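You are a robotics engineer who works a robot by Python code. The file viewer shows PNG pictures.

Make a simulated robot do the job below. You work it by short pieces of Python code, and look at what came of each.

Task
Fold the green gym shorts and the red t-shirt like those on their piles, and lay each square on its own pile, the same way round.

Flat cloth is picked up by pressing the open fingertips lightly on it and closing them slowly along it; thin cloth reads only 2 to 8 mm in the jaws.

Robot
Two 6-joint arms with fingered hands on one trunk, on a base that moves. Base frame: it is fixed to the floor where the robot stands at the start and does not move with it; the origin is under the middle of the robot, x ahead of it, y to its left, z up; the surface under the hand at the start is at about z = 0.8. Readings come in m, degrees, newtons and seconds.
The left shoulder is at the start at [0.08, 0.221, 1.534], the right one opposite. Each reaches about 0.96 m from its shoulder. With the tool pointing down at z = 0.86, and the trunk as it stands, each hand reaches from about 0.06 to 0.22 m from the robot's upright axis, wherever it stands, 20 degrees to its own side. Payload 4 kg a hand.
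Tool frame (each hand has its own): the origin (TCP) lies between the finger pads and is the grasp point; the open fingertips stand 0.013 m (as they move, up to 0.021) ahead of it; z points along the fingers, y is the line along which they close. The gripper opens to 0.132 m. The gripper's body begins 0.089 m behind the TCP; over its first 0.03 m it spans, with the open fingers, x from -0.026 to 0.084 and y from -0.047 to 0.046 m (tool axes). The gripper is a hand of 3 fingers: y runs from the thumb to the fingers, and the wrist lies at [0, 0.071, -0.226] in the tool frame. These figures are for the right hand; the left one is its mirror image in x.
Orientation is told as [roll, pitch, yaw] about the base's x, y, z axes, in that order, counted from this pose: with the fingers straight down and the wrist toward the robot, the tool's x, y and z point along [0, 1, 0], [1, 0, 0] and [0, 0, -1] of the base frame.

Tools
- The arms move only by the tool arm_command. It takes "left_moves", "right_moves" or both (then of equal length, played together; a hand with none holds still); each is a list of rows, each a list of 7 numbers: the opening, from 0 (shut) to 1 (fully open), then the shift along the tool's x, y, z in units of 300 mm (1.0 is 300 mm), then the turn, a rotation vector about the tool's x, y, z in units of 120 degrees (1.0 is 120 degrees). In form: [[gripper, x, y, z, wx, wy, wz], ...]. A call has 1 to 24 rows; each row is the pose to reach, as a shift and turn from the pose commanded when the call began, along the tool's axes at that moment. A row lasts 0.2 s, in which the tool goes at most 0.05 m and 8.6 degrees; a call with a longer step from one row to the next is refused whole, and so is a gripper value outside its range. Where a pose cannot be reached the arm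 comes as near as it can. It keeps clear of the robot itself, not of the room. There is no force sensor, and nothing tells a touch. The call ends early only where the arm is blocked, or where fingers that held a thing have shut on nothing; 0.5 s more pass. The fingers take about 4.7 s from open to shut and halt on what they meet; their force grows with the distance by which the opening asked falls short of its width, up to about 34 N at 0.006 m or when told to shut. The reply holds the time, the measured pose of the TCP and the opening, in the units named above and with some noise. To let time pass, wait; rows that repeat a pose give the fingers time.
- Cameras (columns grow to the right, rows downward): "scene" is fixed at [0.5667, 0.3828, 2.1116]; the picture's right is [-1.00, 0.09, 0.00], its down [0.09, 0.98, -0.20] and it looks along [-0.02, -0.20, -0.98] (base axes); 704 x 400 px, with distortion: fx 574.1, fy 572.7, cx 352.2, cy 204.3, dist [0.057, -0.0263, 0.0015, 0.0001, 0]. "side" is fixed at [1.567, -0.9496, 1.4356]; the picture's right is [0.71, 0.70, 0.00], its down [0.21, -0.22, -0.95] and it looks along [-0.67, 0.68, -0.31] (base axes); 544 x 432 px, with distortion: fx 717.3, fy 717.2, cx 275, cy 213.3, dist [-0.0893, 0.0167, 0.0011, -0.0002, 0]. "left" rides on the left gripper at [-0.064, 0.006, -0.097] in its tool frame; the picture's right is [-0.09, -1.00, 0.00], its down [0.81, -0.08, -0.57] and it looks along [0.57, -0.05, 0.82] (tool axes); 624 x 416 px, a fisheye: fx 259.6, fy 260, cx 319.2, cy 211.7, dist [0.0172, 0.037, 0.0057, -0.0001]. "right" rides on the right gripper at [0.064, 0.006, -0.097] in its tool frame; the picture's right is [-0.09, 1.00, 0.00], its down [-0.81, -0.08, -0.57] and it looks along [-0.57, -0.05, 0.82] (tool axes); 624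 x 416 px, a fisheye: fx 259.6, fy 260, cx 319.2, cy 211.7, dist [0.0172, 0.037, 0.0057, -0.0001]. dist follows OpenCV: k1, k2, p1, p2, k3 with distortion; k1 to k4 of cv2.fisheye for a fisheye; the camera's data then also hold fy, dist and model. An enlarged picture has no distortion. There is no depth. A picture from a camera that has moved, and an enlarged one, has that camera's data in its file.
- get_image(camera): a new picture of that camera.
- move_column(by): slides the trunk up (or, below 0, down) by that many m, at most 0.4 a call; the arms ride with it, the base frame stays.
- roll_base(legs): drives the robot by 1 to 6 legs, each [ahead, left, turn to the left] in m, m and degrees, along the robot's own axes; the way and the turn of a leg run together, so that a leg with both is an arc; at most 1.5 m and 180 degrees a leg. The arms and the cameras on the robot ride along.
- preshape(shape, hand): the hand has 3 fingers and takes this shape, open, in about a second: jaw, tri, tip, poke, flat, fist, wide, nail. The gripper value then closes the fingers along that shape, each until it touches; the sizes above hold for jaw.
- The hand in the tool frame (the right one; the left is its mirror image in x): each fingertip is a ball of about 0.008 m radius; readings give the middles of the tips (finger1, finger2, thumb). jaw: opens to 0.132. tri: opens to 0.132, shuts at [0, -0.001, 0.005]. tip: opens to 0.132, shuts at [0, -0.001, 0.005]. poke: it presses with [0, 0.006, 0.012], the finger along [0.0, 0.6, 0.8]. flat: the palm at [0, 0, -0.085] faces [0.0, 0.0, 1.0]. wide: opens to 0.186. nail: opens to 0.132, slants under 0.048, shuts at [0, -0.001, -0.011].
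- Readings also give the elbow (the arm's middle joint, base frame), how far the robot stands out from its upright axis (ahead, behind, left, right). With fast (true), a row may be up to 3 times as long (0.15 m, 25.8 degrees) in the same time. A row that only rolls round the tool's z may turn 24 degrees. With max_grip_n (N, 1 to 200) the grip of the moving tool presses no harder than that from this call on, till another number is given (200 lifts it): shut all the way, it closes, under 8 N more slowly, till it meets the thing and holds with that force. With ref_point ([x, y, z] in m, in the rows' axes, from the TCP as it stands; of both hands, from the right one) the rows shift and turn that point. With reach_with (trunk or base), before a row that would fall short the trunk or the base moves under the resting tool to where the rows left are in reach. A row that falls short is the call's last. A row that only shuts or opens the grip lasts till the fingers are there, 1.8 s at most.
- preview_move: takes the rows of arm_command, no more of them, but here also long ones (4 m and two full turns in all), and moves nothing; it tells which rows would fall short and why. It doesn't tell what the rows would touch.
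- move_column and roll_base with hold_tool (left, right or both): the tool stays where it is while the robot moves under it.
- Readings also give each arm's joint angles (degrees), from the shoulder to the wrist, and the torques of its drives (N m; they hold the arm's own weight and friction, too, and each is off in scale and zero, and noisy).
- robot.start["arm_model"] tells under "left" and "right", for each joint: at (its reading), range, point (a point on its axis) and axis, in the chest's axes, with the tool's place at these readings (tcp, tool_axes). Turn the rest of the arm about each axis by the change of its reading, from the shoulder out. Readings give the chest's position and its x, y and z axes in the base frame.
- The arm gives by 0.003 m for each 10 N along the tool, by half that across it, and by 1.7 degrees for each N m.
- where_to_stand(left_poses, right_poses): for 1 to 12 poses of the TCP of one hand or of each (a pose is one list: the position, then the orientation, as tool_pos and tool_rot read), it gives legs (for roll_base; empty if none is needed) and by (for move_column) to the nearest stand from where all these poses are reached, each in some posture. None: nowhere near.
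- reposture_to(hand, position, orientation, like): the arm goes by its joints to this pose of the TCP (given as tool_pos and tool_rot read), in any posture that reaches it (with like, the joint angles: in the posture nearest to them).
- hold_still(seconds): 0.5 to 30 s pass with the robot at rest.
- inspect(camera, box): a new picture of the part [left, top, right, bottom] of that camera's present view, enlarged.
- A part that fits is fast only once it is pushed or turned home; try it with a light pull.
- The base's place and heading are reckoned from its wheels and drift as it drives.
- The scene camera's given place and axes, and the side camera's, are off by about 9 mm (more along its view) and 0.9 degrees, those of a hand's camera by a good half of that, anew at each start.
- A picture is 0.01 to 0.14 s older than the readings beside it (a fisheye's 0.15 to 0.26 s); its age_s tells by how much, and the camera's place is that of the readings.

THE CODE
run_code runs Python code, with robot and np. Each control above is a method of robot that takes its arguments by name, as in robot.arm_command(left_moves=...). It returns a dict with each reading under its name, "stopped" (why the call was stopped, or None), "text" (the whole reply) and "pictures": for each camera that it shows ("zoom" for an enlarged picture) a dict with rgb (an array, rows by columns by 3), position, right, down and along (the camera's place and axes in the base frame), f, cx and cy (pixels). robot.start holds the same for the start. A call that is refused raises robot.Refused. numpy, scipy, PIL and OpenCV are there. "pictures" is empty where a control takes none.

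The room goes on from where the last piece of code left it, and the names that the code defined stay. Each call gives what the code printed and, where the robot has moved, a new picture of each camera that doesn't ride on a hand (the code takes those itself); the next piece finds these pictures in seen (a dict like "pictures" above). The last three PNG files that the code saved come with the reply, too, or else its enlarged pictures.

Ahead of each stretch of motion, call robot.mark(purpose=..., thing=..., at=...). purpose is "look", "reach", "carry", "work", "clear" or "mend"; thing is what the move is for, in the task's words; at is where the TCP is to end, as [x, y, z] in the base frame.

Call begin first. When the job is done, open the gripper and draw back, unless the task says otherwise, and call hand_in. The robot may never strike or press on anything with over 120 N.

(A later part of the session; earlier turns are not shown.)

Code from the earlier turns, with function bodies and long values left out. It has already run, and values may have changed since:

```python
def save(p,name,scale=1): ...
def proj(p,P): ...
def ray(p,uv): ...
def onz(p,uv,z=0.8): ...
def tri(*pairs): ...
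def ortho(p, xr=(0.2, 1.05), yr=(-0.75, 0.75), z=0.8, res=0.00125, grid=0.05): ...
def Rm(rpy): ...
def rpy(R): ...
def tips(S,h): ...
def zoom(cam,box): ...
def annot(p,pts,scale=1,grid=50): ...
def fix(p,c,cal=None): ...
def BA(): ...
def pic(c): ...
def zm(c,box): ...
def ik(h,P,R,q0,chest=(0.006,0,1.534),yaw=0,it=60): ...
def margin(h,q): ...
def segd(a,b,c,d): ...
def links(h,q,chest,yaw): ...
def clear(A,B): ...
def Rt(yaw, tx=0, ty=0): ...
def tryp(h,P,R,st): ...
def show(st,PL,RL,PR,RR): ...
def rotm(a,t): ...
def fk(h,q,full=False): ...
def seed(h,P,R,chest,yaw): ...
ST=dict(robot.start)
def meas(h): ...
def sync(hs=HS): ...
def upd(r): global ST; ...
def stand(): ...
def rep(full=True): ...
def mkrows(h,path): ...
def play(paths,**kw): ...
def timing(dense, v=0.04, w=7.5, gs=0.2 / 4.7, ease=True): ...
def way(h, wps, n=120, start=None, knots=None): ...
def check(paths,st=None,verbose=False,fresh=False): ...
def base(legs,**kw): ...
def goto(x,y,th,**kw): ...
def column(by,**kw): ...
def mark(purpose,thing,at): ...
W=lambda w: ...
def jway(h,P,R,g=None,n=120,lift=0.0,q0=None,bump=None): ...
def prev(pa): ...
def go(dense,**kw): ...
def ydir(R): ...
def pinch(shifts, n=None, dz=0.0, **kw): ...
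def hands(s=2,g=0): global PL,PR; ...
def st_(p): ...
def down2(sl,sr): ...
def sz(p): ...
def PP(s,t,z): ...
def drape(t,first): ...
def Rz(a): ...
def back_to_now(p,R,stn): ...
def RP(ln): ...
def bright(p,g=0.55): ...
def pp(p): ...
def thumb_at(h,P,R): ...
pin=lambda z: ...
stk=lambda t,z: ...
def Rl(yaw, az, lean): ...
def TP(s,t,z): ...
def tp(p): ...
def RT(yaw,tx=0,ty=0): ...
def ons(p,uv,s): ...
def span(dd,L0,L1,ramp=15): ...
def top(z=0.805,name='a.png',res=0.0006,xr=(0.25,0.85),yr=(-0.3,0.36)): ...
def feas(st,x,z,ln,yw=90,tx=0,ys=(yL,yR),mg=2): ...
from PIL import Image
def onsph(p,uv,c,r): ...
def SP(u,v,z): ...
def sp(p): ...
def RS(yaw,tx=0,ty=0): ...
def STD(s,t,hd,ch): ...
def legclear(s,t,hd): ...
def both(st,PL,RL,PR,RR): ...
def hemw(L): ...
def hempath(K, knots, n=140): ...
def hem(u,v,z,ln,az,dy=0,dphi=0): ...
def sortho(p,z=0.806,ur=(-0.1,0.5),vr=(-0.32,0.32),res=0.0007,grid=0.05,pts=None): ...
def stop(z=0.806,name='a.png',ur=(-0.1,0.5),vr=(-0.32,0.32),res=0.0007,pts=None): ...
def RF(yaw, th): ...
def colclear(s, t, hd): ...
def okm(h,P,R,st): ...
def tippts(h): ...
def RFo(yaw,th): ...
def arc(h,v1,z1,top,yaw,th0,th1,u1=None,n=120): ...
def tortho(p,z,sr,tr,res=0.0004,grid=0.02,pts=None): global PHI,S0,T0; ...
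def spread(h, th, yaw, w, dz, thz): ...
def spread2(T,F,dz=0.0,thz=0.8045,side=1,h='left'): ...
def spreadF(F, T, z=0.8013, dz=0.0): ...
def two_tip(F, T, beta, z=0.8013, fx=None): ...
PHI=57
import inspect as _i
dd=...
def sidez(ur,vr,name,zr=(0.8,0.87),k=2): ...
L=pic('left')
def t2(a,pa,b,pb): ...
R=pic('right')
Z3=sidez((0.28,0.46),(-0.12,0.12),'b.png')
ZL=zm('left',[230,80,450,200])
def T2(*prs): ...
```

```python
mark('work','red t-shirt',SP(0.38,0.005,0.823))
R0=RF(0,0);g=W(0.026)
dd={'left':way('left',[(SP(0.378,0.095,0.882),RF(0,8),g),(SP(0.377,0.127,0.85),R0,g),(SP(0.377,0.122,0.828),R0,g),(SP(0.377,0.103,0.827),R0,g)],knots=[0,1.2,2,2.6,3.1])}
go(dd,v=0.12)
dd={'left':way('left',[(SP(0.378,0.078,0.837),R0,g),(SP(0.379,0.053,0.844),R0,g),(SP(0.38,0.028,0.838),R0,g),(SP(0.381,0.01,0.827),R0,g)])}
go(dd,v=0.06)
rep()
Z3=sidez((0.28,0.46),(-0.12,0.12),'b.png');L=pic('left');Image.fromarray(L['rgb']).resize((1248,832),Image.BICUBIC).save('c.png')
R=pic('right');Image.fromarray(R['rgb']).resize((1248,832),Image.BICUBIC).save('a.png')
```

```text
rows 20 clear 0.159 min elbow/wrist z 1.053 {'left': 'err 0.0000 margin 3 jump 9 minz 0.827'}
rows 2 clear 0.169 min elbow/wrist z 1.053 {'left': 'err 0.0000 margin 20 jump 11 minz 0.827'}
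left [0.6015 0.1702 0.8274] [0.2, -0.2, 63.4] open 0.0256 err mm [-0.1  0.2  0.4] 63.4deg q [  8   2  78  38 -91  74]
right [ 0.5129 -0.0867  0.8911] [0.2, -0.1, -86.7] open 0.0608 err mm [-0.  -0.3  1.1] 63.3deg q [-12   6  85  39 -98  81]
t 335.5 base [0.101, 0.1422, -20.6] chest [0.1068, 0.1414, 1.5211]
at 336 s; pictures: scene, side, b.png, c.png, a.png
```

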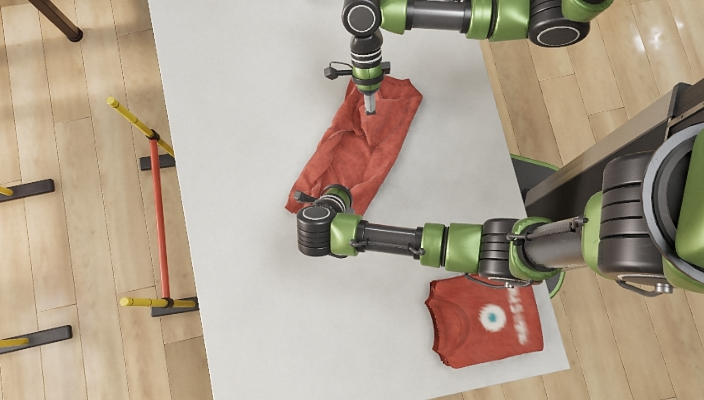

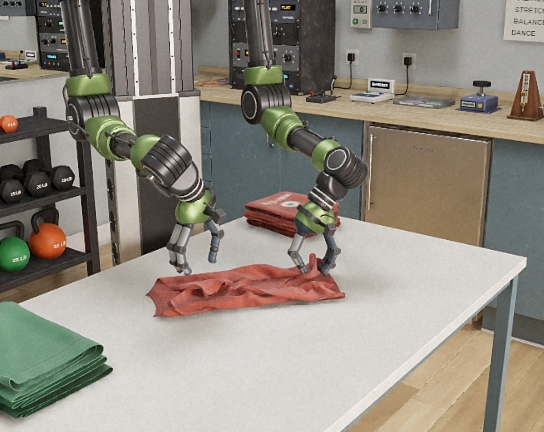

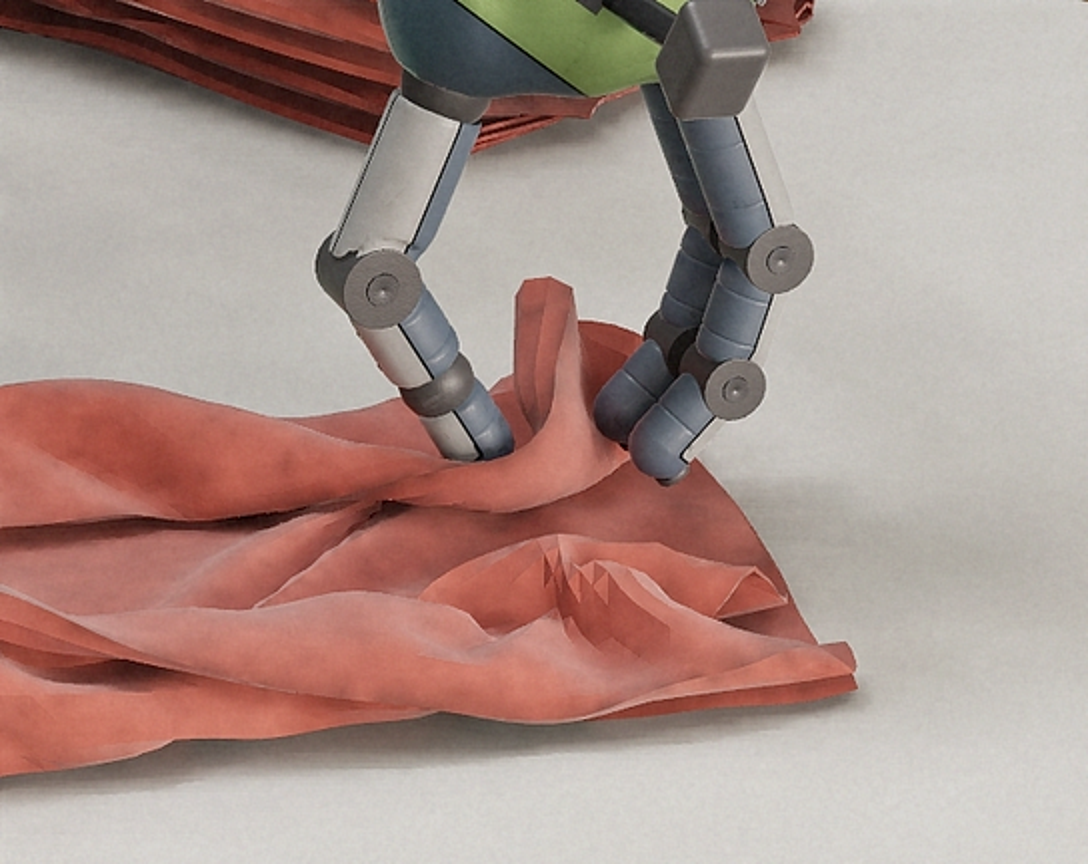

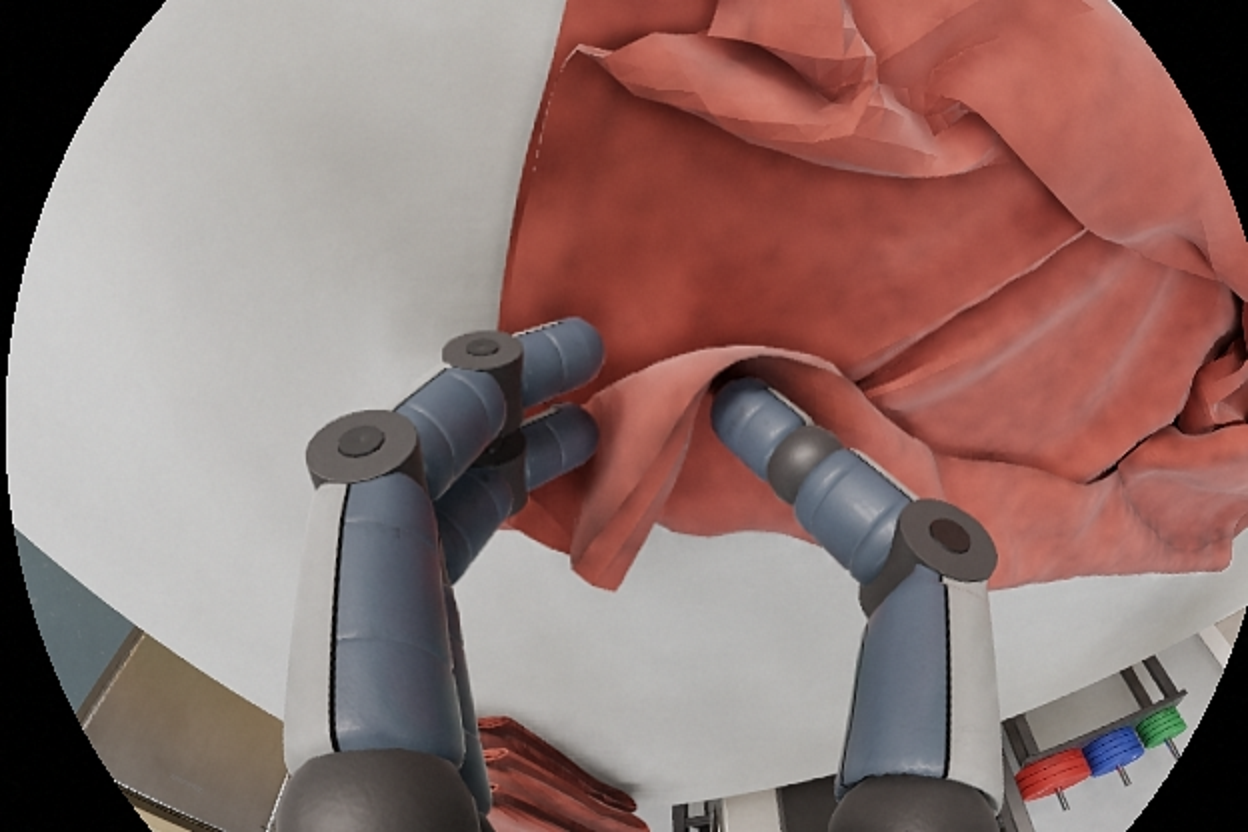

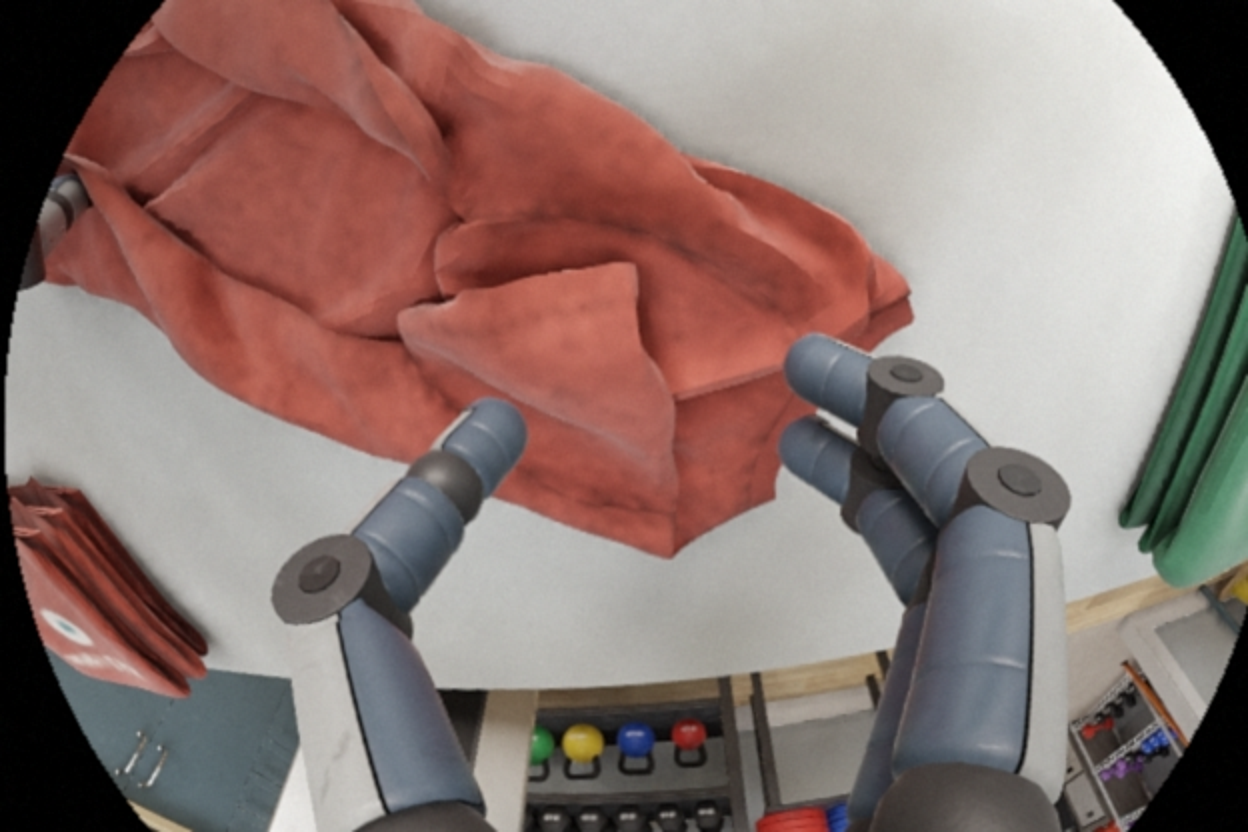

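```python
Rv0=R0.copy();R0=np.array([[0,1,0],[1,0,0],[0,0,-1.]]).T
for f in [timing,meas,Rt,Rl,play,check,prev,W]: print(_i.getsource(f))
print(np.abs(RF(0,0)-Rv0).max());rep()
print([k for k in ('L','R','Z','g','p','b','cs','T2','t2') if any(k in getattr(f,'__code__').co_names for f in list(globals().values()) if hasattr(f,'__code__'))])
sortho(L,0.815,(0.2,0.48),(-0.14,0.14),0.0004).save('b.png')
Z=stop(0.81,'a.png',ur=(-0.02,0.5),vr=(-0.16,0.16),res=0.0006)
sortho(R,0.815,(-0.02,0.46),(-0.16,0.16),0.0005).save('c.png')
```

```text
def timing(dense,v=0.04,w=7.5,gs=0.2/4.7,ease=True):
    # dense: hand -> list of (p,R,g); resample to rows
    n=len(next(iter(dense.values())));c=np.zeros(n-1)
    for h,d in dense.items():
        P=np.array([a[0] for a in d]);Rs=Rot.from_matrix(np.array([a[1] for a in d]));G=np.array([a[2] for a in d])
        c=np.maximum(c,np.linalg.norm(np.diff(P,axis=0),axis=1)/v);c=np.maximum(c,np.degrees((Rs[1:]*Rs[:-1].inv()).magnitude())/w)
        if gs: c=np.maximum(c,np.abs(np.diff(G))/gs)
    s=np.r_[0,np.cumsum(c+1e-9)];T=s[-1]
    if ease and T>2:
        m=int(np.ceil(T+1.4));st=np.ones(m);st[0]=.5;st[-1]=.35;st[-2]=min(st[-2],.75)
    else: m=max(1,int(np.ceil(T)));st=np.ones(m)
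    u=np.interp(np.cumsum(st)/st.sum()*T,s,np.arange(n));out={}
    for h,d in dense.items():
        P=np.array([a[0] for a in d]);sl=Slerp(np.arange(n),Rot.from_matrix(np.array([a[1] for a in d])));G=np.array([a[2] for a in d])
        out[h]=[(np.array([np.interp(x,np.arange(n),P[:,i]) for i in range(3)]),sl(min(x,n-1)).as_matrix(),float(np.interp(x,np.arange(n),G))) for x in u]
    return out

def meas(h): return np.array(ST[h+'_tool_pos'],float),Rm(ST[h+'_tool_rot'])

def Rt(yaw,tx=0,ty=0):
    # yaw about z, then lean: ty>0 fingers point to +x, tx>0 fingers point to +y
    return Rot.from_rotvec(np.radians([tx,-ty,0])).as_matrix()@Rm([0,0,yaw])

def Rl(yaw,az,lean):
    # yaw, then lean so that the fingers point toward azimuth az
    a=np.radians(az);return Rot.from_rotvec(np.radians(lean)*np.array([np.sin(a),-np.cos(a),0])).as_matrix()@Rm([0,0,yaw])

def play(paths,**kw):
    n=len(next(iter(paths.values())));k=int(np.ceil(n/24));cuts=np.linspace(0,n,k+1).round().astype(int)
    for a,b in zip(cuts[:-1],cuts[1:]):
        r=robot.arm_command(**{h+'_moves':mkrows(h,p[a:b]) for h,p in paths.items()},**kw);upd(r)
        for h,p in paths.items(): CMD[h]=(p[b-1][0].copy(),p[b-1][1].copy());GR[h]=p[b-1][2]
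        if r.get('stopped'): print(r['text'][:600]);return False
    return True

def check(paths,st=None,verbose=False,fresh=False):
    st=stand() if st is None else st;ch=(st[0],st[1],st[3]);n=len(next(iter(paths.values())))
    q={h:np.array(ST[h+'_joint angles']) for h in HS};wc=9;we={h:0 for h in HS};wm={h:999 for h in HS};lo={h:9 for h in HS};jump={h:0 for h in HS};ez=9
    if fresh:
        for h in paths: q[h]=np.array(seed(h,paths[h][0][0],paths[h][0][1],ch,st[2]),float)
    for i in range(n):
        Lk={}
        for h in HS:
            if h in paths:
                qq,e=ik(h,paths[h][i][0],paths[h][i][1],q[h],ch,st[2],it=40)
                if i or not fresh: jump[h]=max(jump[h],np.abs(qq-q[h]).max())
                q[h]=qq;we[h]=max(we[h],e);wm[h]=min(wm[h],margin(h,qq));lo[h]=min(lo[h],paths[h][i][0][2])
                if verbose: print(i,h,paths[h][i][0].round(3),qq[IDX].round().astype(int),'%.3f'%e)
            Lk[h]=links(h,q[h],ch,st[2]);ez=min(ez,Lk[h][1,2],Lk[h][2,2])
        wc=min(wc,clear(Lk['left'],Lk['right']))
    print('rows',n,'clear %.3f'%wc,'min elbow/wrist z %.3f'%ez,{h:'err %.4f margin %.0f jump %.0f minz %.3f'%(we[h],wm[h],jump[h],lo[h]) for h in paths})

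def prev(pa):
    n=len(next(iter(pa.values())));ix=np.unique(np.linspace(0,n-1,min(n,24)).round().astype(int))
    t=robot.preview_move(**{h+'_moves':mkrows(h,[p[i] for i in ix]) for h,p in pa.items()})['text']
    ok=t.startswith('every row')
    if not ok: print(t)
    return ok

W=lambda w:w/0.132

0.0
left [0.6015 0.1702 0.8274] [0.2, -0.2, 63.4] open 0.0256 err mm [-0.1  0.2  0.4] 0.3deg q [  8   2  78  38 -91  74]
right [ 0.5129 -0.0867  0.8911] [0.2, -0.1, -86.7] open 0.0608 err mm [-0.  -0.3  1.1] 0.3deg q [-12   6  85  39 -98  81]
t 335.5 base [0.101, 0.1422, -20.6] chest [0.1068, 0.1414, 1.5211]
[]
at 336 s; pictures: b.png, a.png, c.png
```

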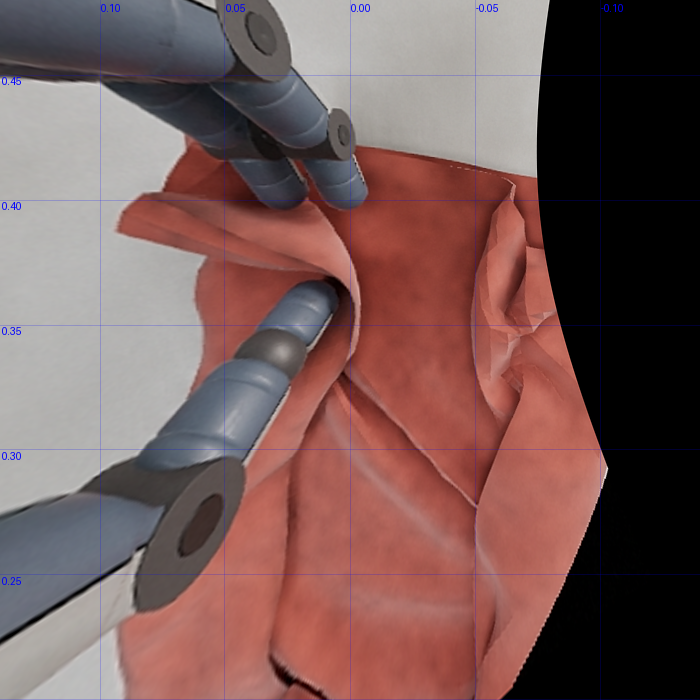

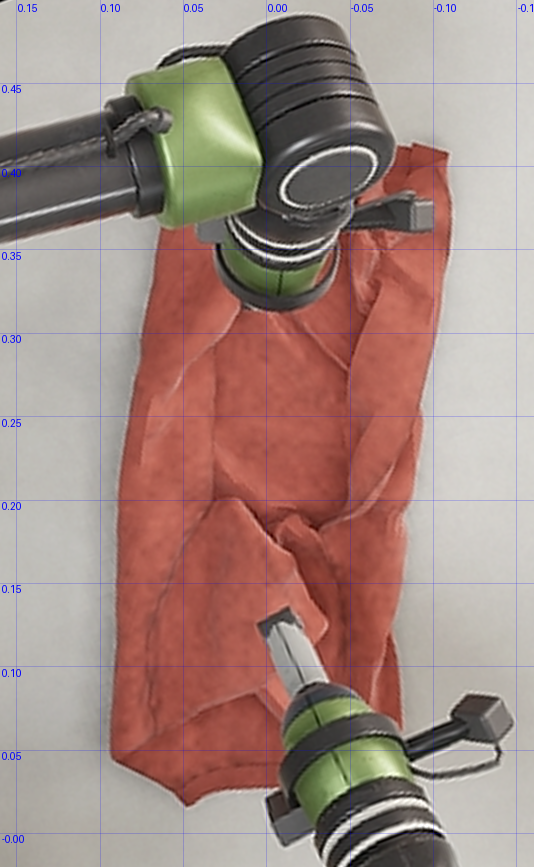

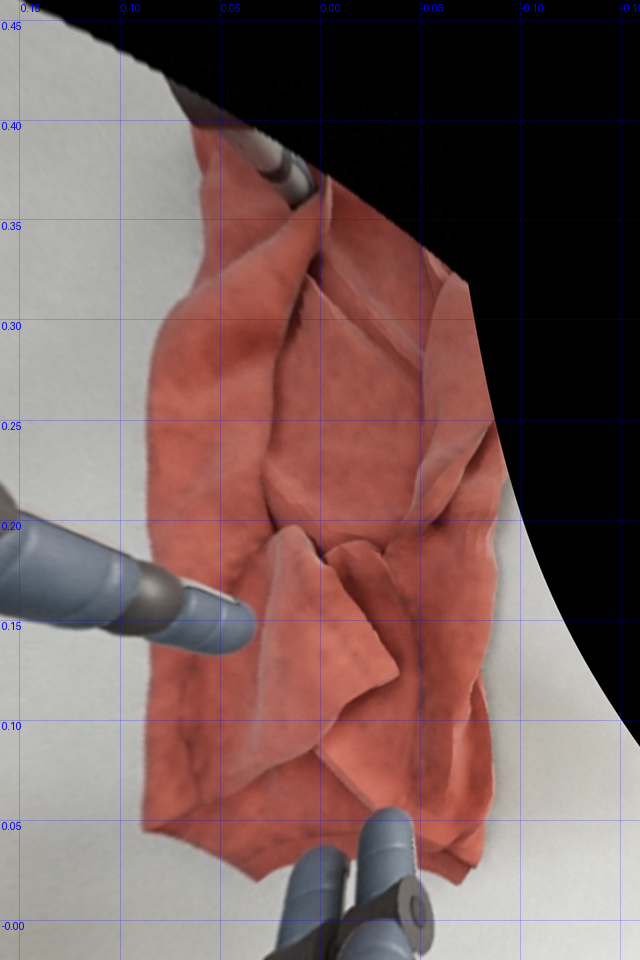

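```python
print('top',T2((Z3,(545,280)),(L,(598,583))))
print('top l',T2((Z3,(520,290)),(L,(618,588))))
print('top r',T2((Z3,(572,287)),(L,(572,565))))
print('base',T2((Z3,(622,455)),(L,(590,405))))
print('seam',T2((Z3,(520,480)),(L,(735,350))))
print(tippts('left'))
ZL=zm('left',[210,140,420,330]);Image.fromarray(bright(ZL,0.9)['rgb'].astype(np.uint8)).resize((1000,1000),Image.BICUBIC).save('c.png')
Z4=sidez((0.34,0.44),(-0.02,0.09),'b.png')
```

```text
top (array([0.394, 0.043, 0.85 ]), [0.0003, 0.0003])
top l (array([0.389, 0.048, 0.847]), [0.0009, 0.0009])
top r (array([0.4  , 0.04 , 0.848]), [0.0001, 0.0001])
base (array([0.401, 0.016, 0.814]), [0.0025, 0.0025])
seam (array([ 0.367, -0.005,  0.821]), [0.0009, 0.0009])
[array([ 0.402, -0.002,  0.823]), array([0.403, 0.022, 0.822]), array([0.359, 0.009, 0.823])]
at 336 s; pictures: c.png, b.png
```

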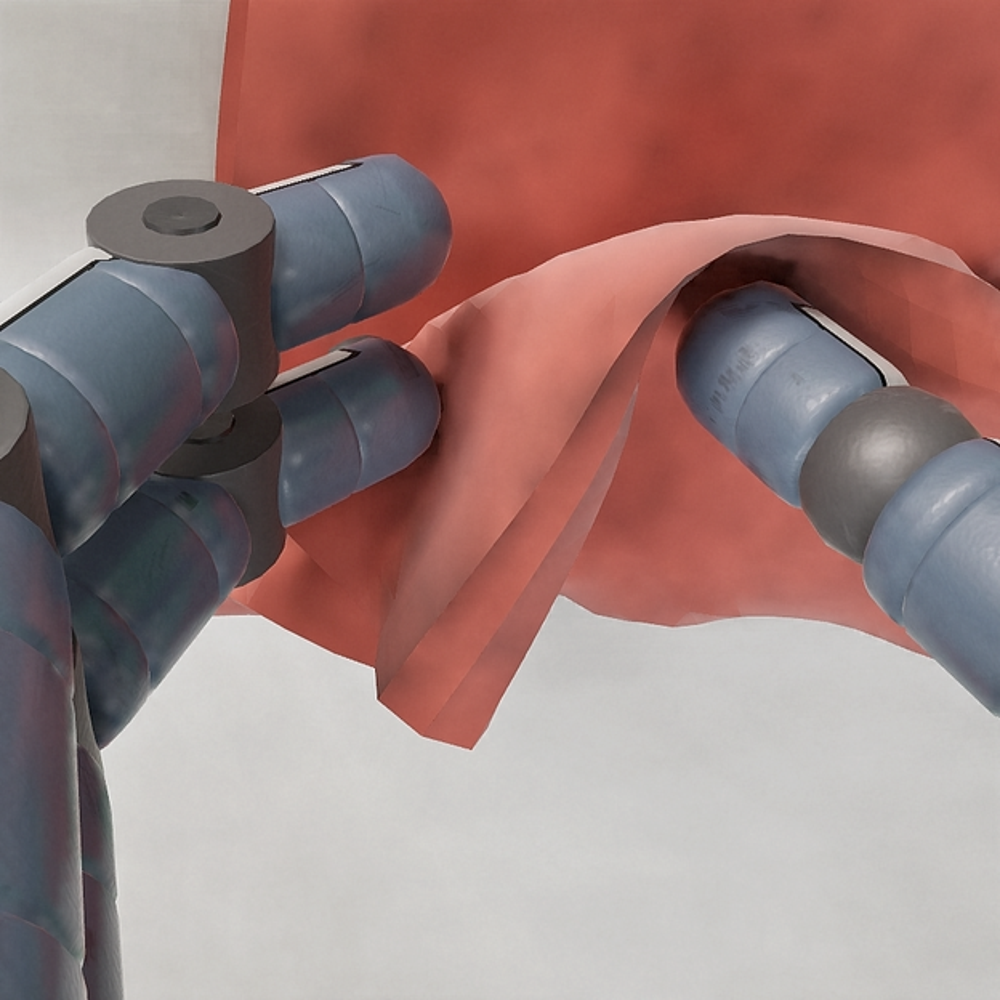

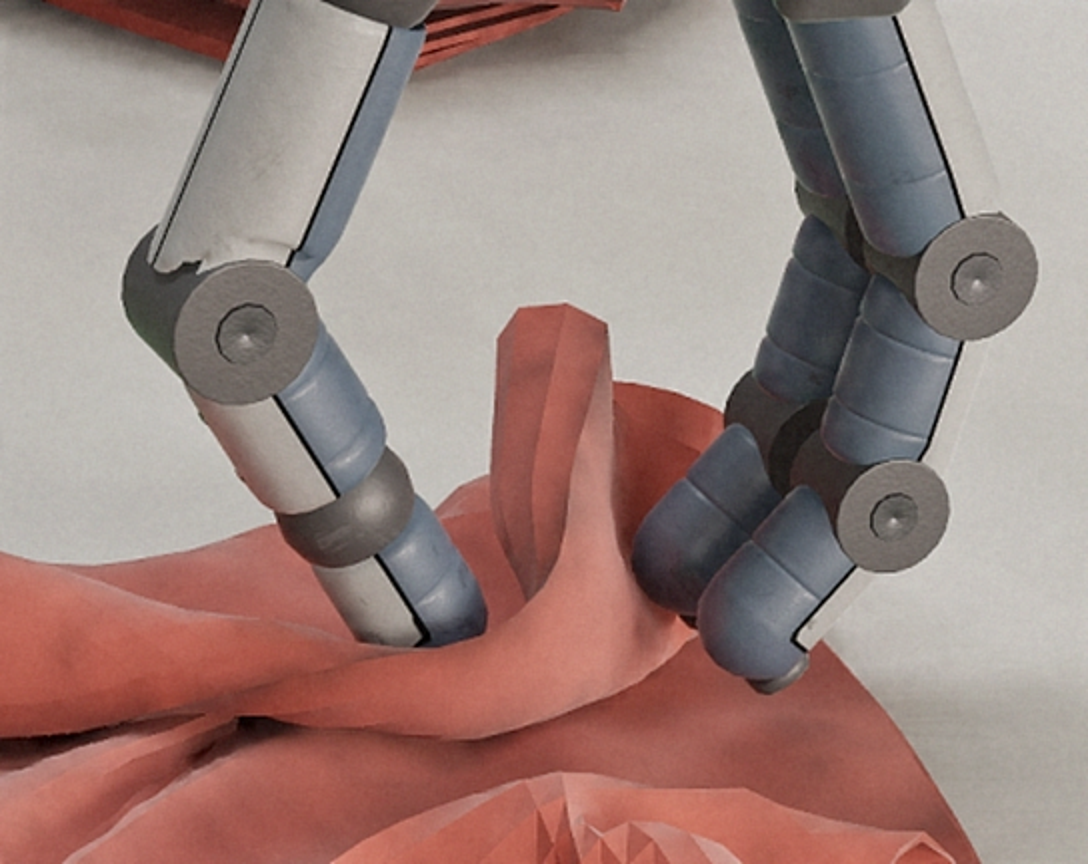

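```python
mark('mend','red t-shirt',SP(0.391,0.039,0.847))
dd={'left':way('left',[(SP(0.386,0.022,0.84),RF(0,0),W(0.026)),(SP(0.391,0.039,0.847),RF(0,0),W(0.022))])}
go(dd,v=0.012)
pinch({'left':np.zeros(3)});print(ST['left_opening'])
def RL(yaw,az,lean): return Rl(6.5+PHI+yaw,6.5+PHI+az,lean)
if ST['left_opening']>0.001:
    mark('work','red t-shirt',SP(0.412,0.004,0.829))
    dd={'left':way('left',[(SP(0.402,0.02,0.848),RL(-20,160,15),0),(SP(0.412,0.004,0.829),RL(-40,150,32),0)])}
    go(dd,v=0.012)
rep()
Z3=sidez((0.28,0.46),(-0.12,0.12),'b.png');L=pic('left');Image.fromarray(L['rgb']).resize((1248,832),Image.BICUBIC).save('c.png')
Z=stop(0.81,'a.png',ur=(-0.02,0.5),vr=(-0.16,0.16),res=0.0006)
```

```text
rows 5 clear 0.170 min elbow/wrist z 1.057 {'left': 'err 0.0002 margin 19 jump 3 minz 0.831'}
0.0
left [0.5809 0.1922 0.8475] [0.1, -0.2, 63.4] open 0.0 err mm [0.8 0.3 0.5] 0.2deg q [ 10  -2  87  38 -96  74]
right [ 0.5131 -0.0868  0.8909] [0.1, 0.0, -86.7] open 0.0608 err mm [ 0.2 -0.4  0.9] 0.2deg q [-12   6  85  39 -98  81]
t 341.1 base [0.1009, 0.1422, -20.6] chest [0.1065, 0.1416, 1.5211]
at 342 s; pictures: scene, side, b.png, c.png, a.png
```

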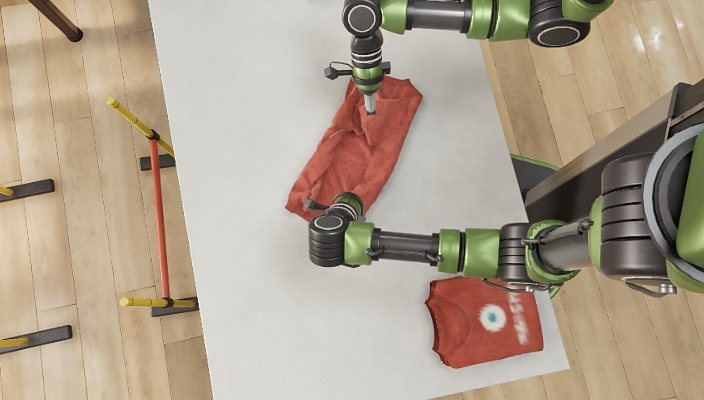

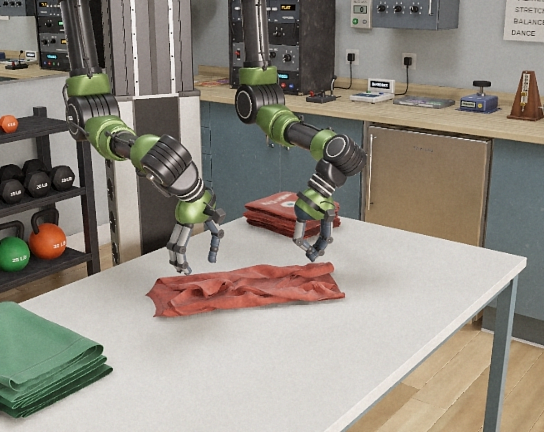

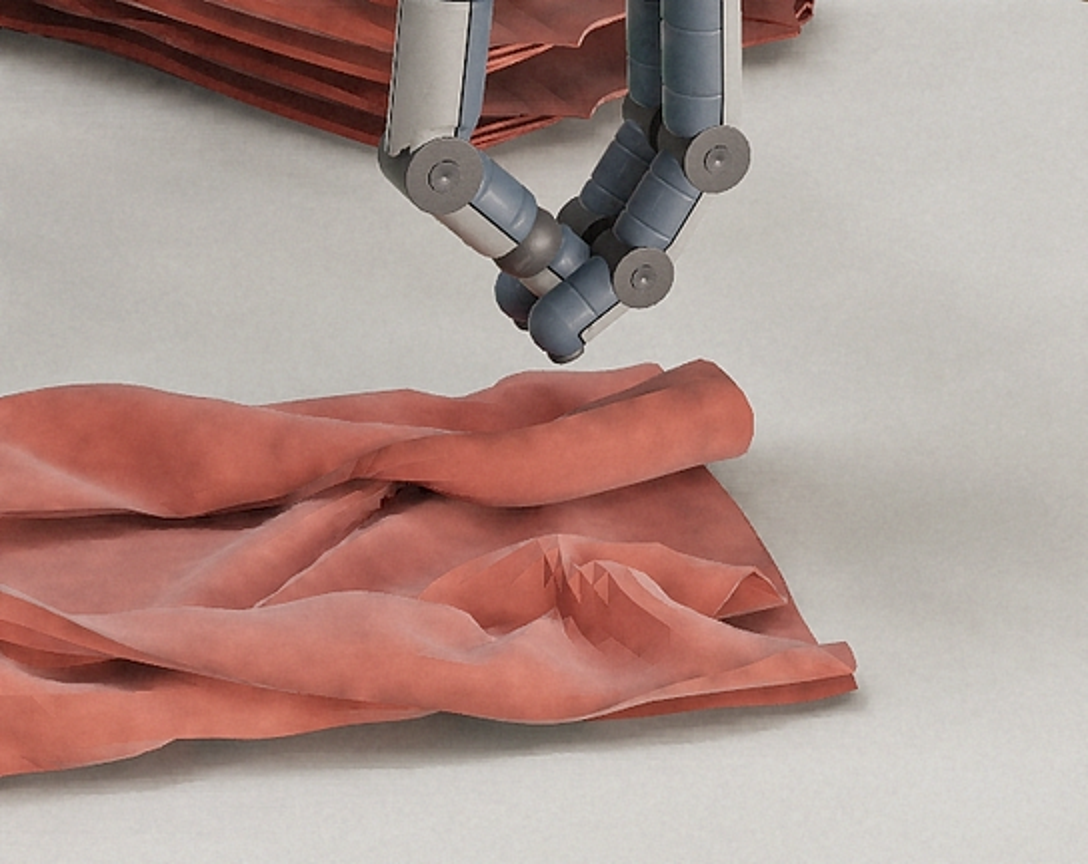

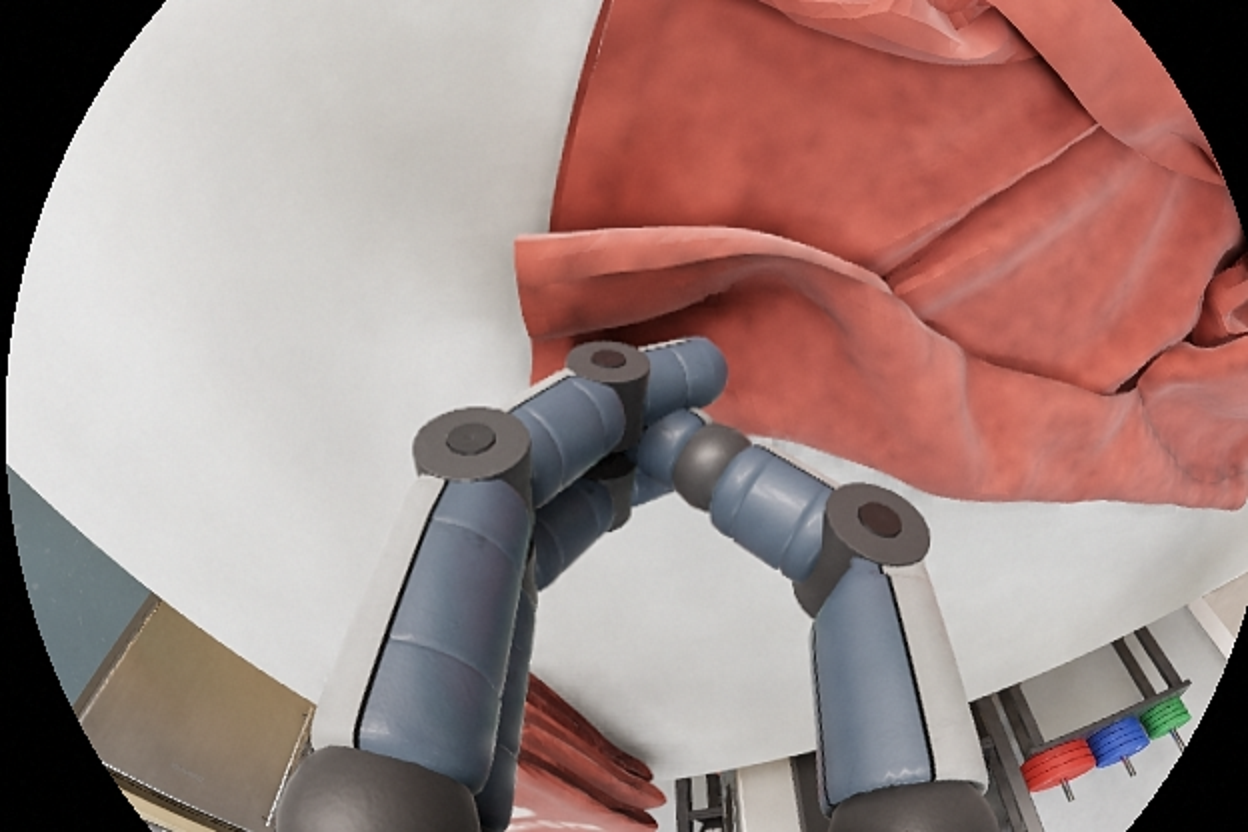

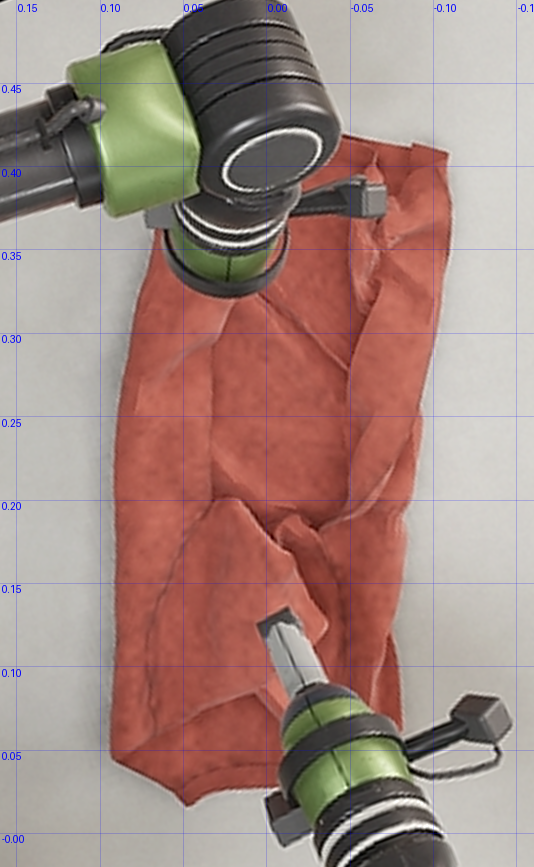

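```python
def onv(p,uv,v):
    o,d=ray(p,np.array(uv)/2);a=sp(o);b_=sp(o+d);k=(v-a[1])/(b_[1]-a[1]);return (a+k*(b_-a)).round(3)
print('B ridge',[onv(Z3,(115,378),v) for v in(0.05,0.07)])
print('curl top',T2((Z3,(700,360)),(L,(530,335))),T2((Z3,(752,445)),(L,(516,238))))
print('fold hem',[onv(Z3,(655,365),v) for v in(0.05,0.065)])
Z2=sidez((0.0,0.26),(-0.1,0.1),'b.png')
R=pic('right');ZR=zm('right',[60,0,460,290]);Image.fromarray(bright(ZR,0.9)['rgb'].astype(np.uint8)).resize((1000,1000),Image.BICUBIC).save('c.png')
sortho(L,0.815,(0.2,0.48),(-0.14,0.14),0.0004).save('a.png')
```

```text
B ridge [array([0.285, 0.05 , 0.836]), array([0.292, 0.07 , 0.828])]
curl top (array([0.427, 0.03 , 0.83 ]), [0.002, 0.002]) (array([0.434, 0.01 , 0.814]), [0.0013, 0.0013])
fold hem [array([0.427, 0.05 , 0.82 ]), array([0.433, 0.065, 0.814])]
at 342 s; pictures: b.png, c.png, a.png
```

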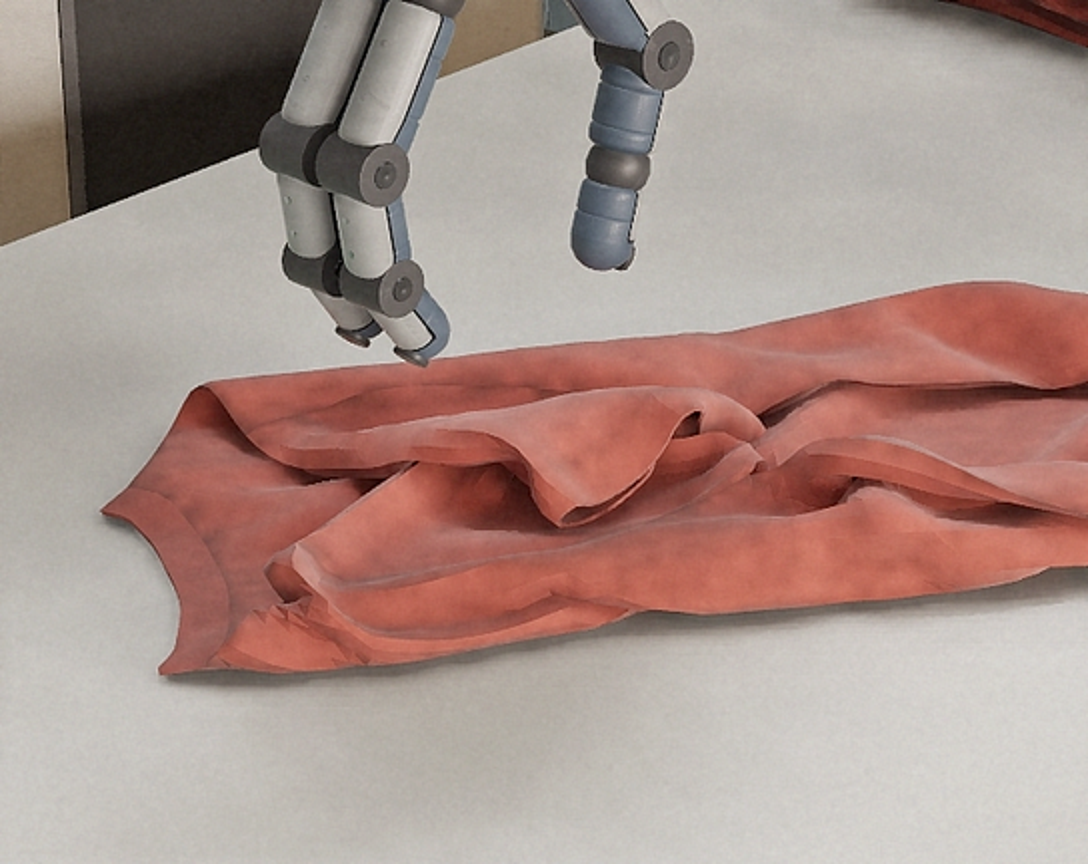

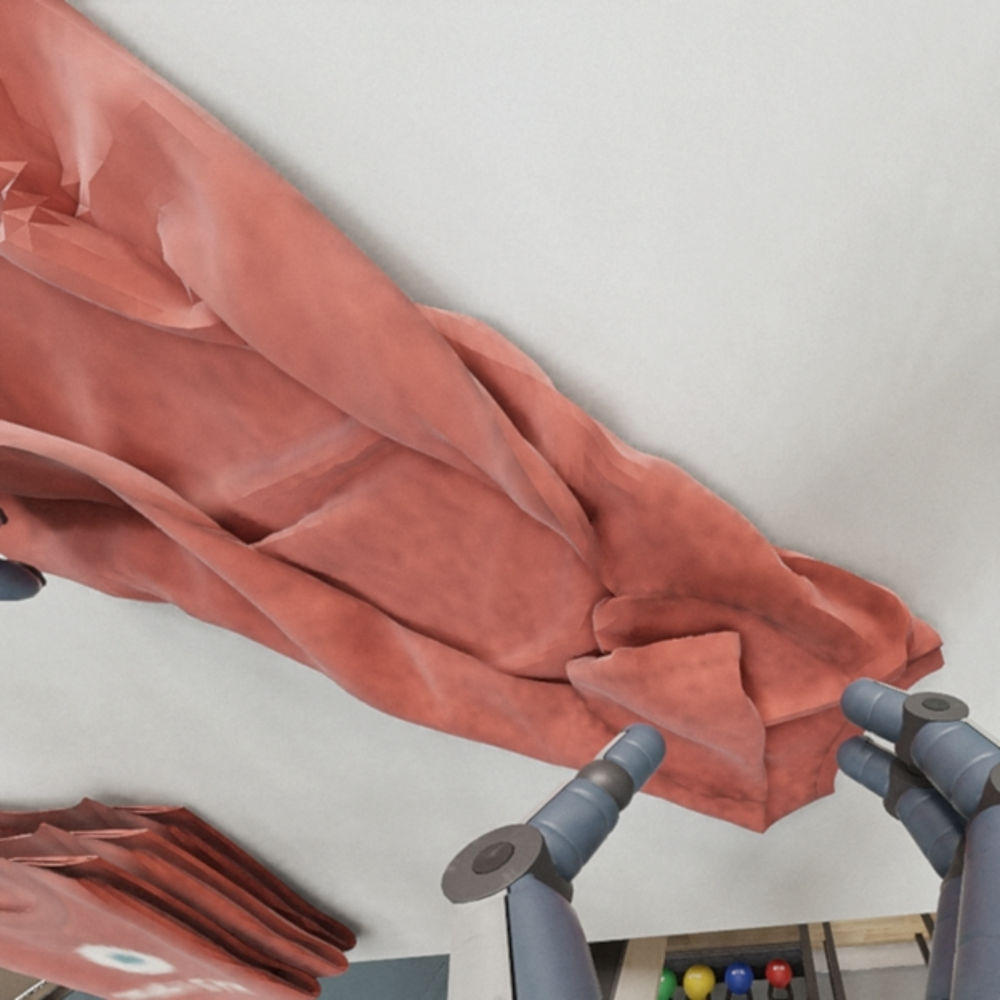

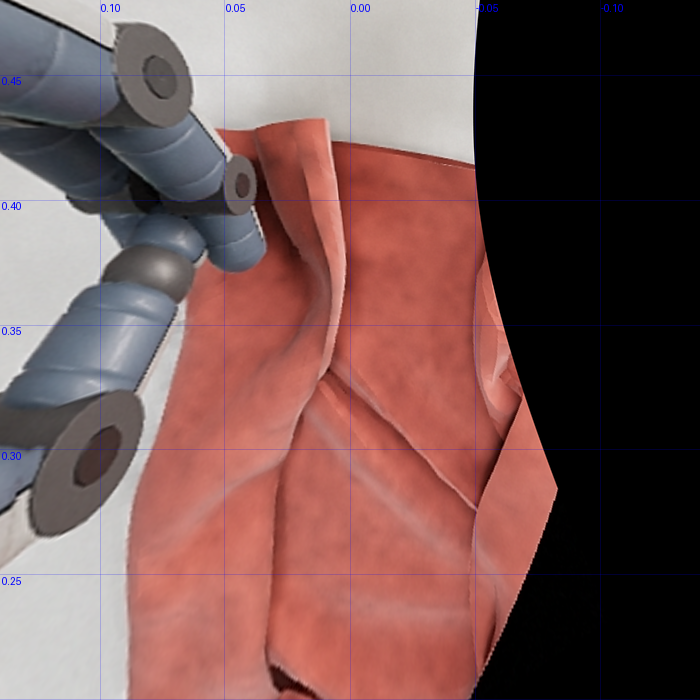

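```python
mark('work','red t-shirt',SP(0.385,0.016,0.818))
dd={'left':way('left',[(SP(0.388,0.02,0.848),RF(0,0),W(0.012)),(SP(0.386,0.016,0.835),RF(0,0),W(0.018)),(SP(0.385,0.016,0.8185),RF(0,0),W(0.02))],knots=[0,2,2.6,3.2]),
    'right':way('right',[(SP(0.135,0.018,0.862),RF(-175,0),W(0.036)),(SP(0.138,0.02,0.84),RF(-178,0),W(0.03)),(SP(0.138,0.02,0.8205),RF(-178,0),W(0.03))],knots=[0,2,2.6,3.2])}
go(dd,v=0.014)
dd={'left':way('left',[(SP(0.385,0.016,0.8185),RF(0,0),W(0.062))]),'right':way('right',[(SP(0.138,0.02,0.8205),RF(-178,0),W(0.082))])}
go(dd,v=0.014)
mark('work','red t-shirt',SP(0.365,-0.06,0.86))
dd={'left':way('left',[(SP(0.384,0.012,0.85),RF(0,0),W(0.06)),(SP(0.368,-0.058,0.862),RF(0,0),W(0.03))],knots=[0,1,3]),
    'right':way('right',[(SP(0.138,0.016,0.855),RF(-178,0),W(0.08)),(SP(0.145,-0.04,0.868),RF(-178,0),W(0.05))],knots=[0,1,3])}
go(dd,v=0.02)
rep()
Z=stop(0.81,'a.png',ur=(-0.02,0.5),vr=(-0.16,0.16),res=0.0006)
Z2=sidez((0.0,0.45),(-0.12,0.12),'b.png')
```

```text
rows 10 clear 0.137 min elbow/wrist z 1.044 {'left': 'err 0.0002 margin 20 jump 2 minz 0.819', 'right': 'err 0.0002 margin 19 jump 5 minz 0.821'}
rows 11 clear 0.137 min elbow/wrist z 1.044 {'left': 'err 0.0001 margin 25 jump 1 minz 0.819', 'right': 'err 0.0001 margin 47 jump 1 minz 0.821'}
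rows 9 clear 0.114 min elbow/wrist z 1.053 {'left': 'err 0.0002 margin 21 jump 3 minz 0.827', 'right': 'err 0.0002 margin 40 jump 4 minz 0.830'}
left [0.6562 0.1285 0.8618] [0.2, -0.2, 63.4] open 0.0304 err mm [-0.5  0.5 -0.2] 0.3deg q [  4  12  73  39 -92  79]
right [ 0.5413 -0.0634  0.8687] [0.2, -0.1, -114.5] open 0.05 err mm [0.2 0.1 0.7] 0.2deg q [-16   5  82  39 -75 103]
t 354.1 base [0.1009, 0.1422, -20.6] chest [0.1068, 0.1414, 1.5211]
at 354 s; pictures: scene, side, a.png, b.png
```

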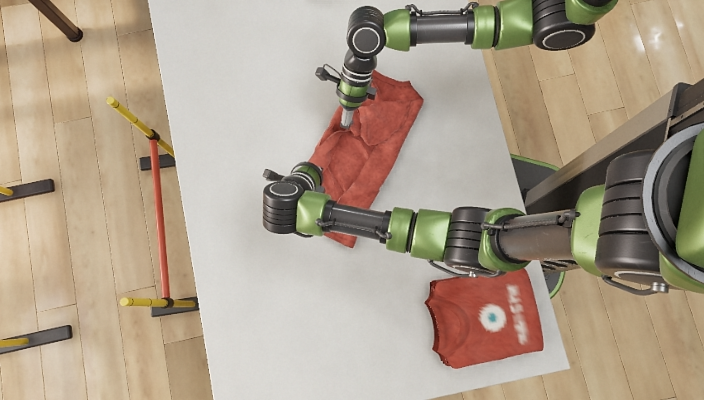

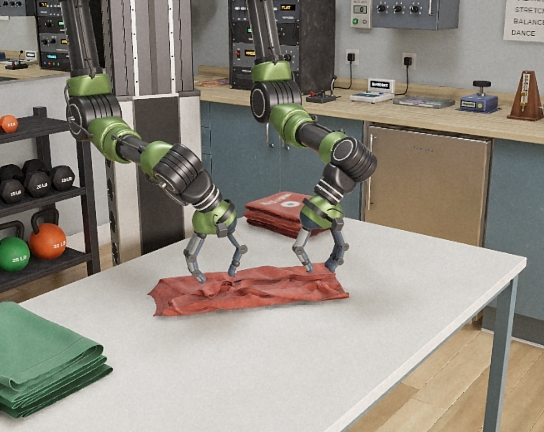

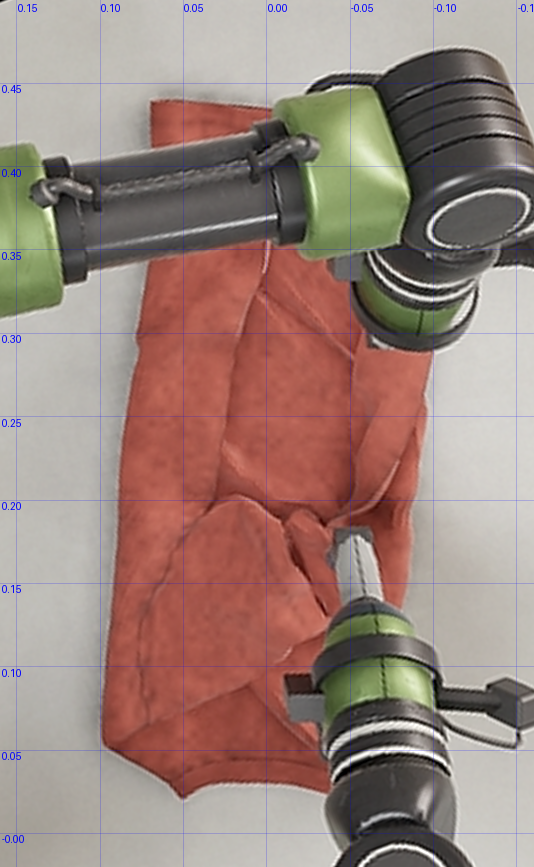

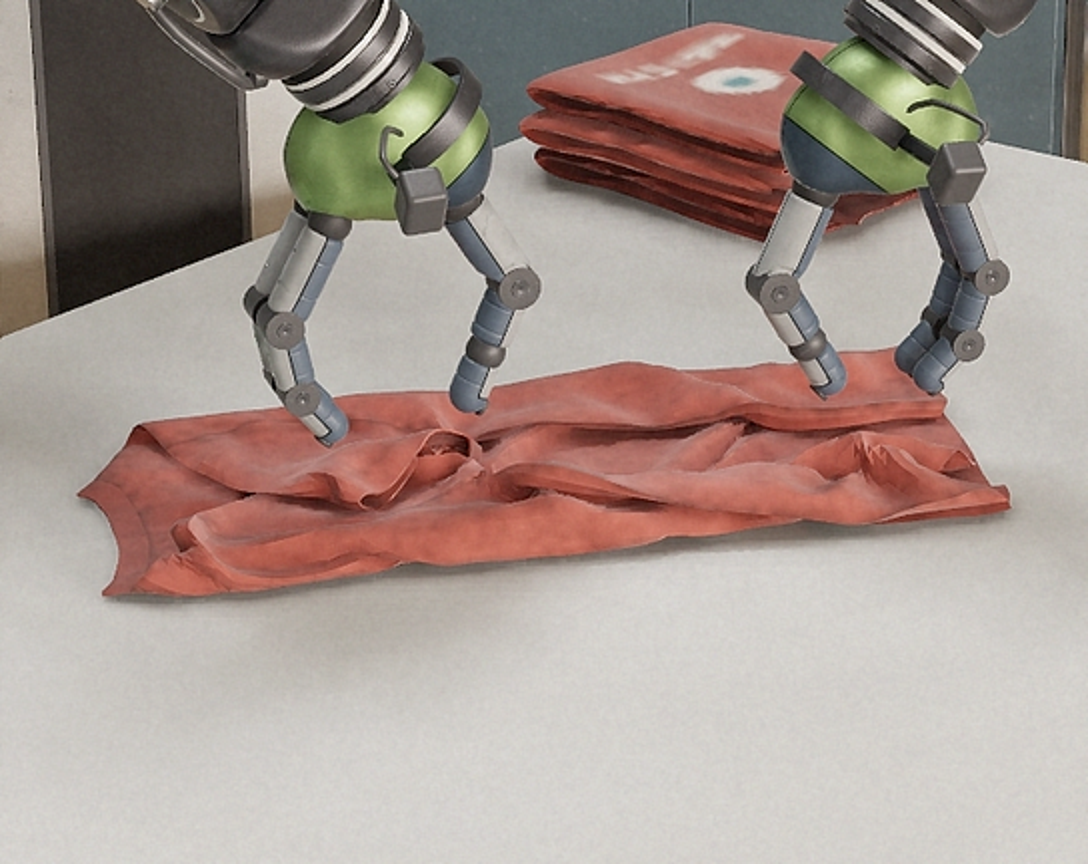

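```python
L=pic('left');R=pic('right')
sortho(L,0.815,(0.2,0.48),(-0.14,0.12),0.0004).save('a.png');sortho(R,0.815,(-0.01,0.32),(-0.14,0.12),0.0004).save('b.png')
Image.fromarray(R['rgb']).resize((1248,832),Image.BICUBIC).save('c.png')
```

```text
at 354 s; pictures: a.png, b.png, c.png
```

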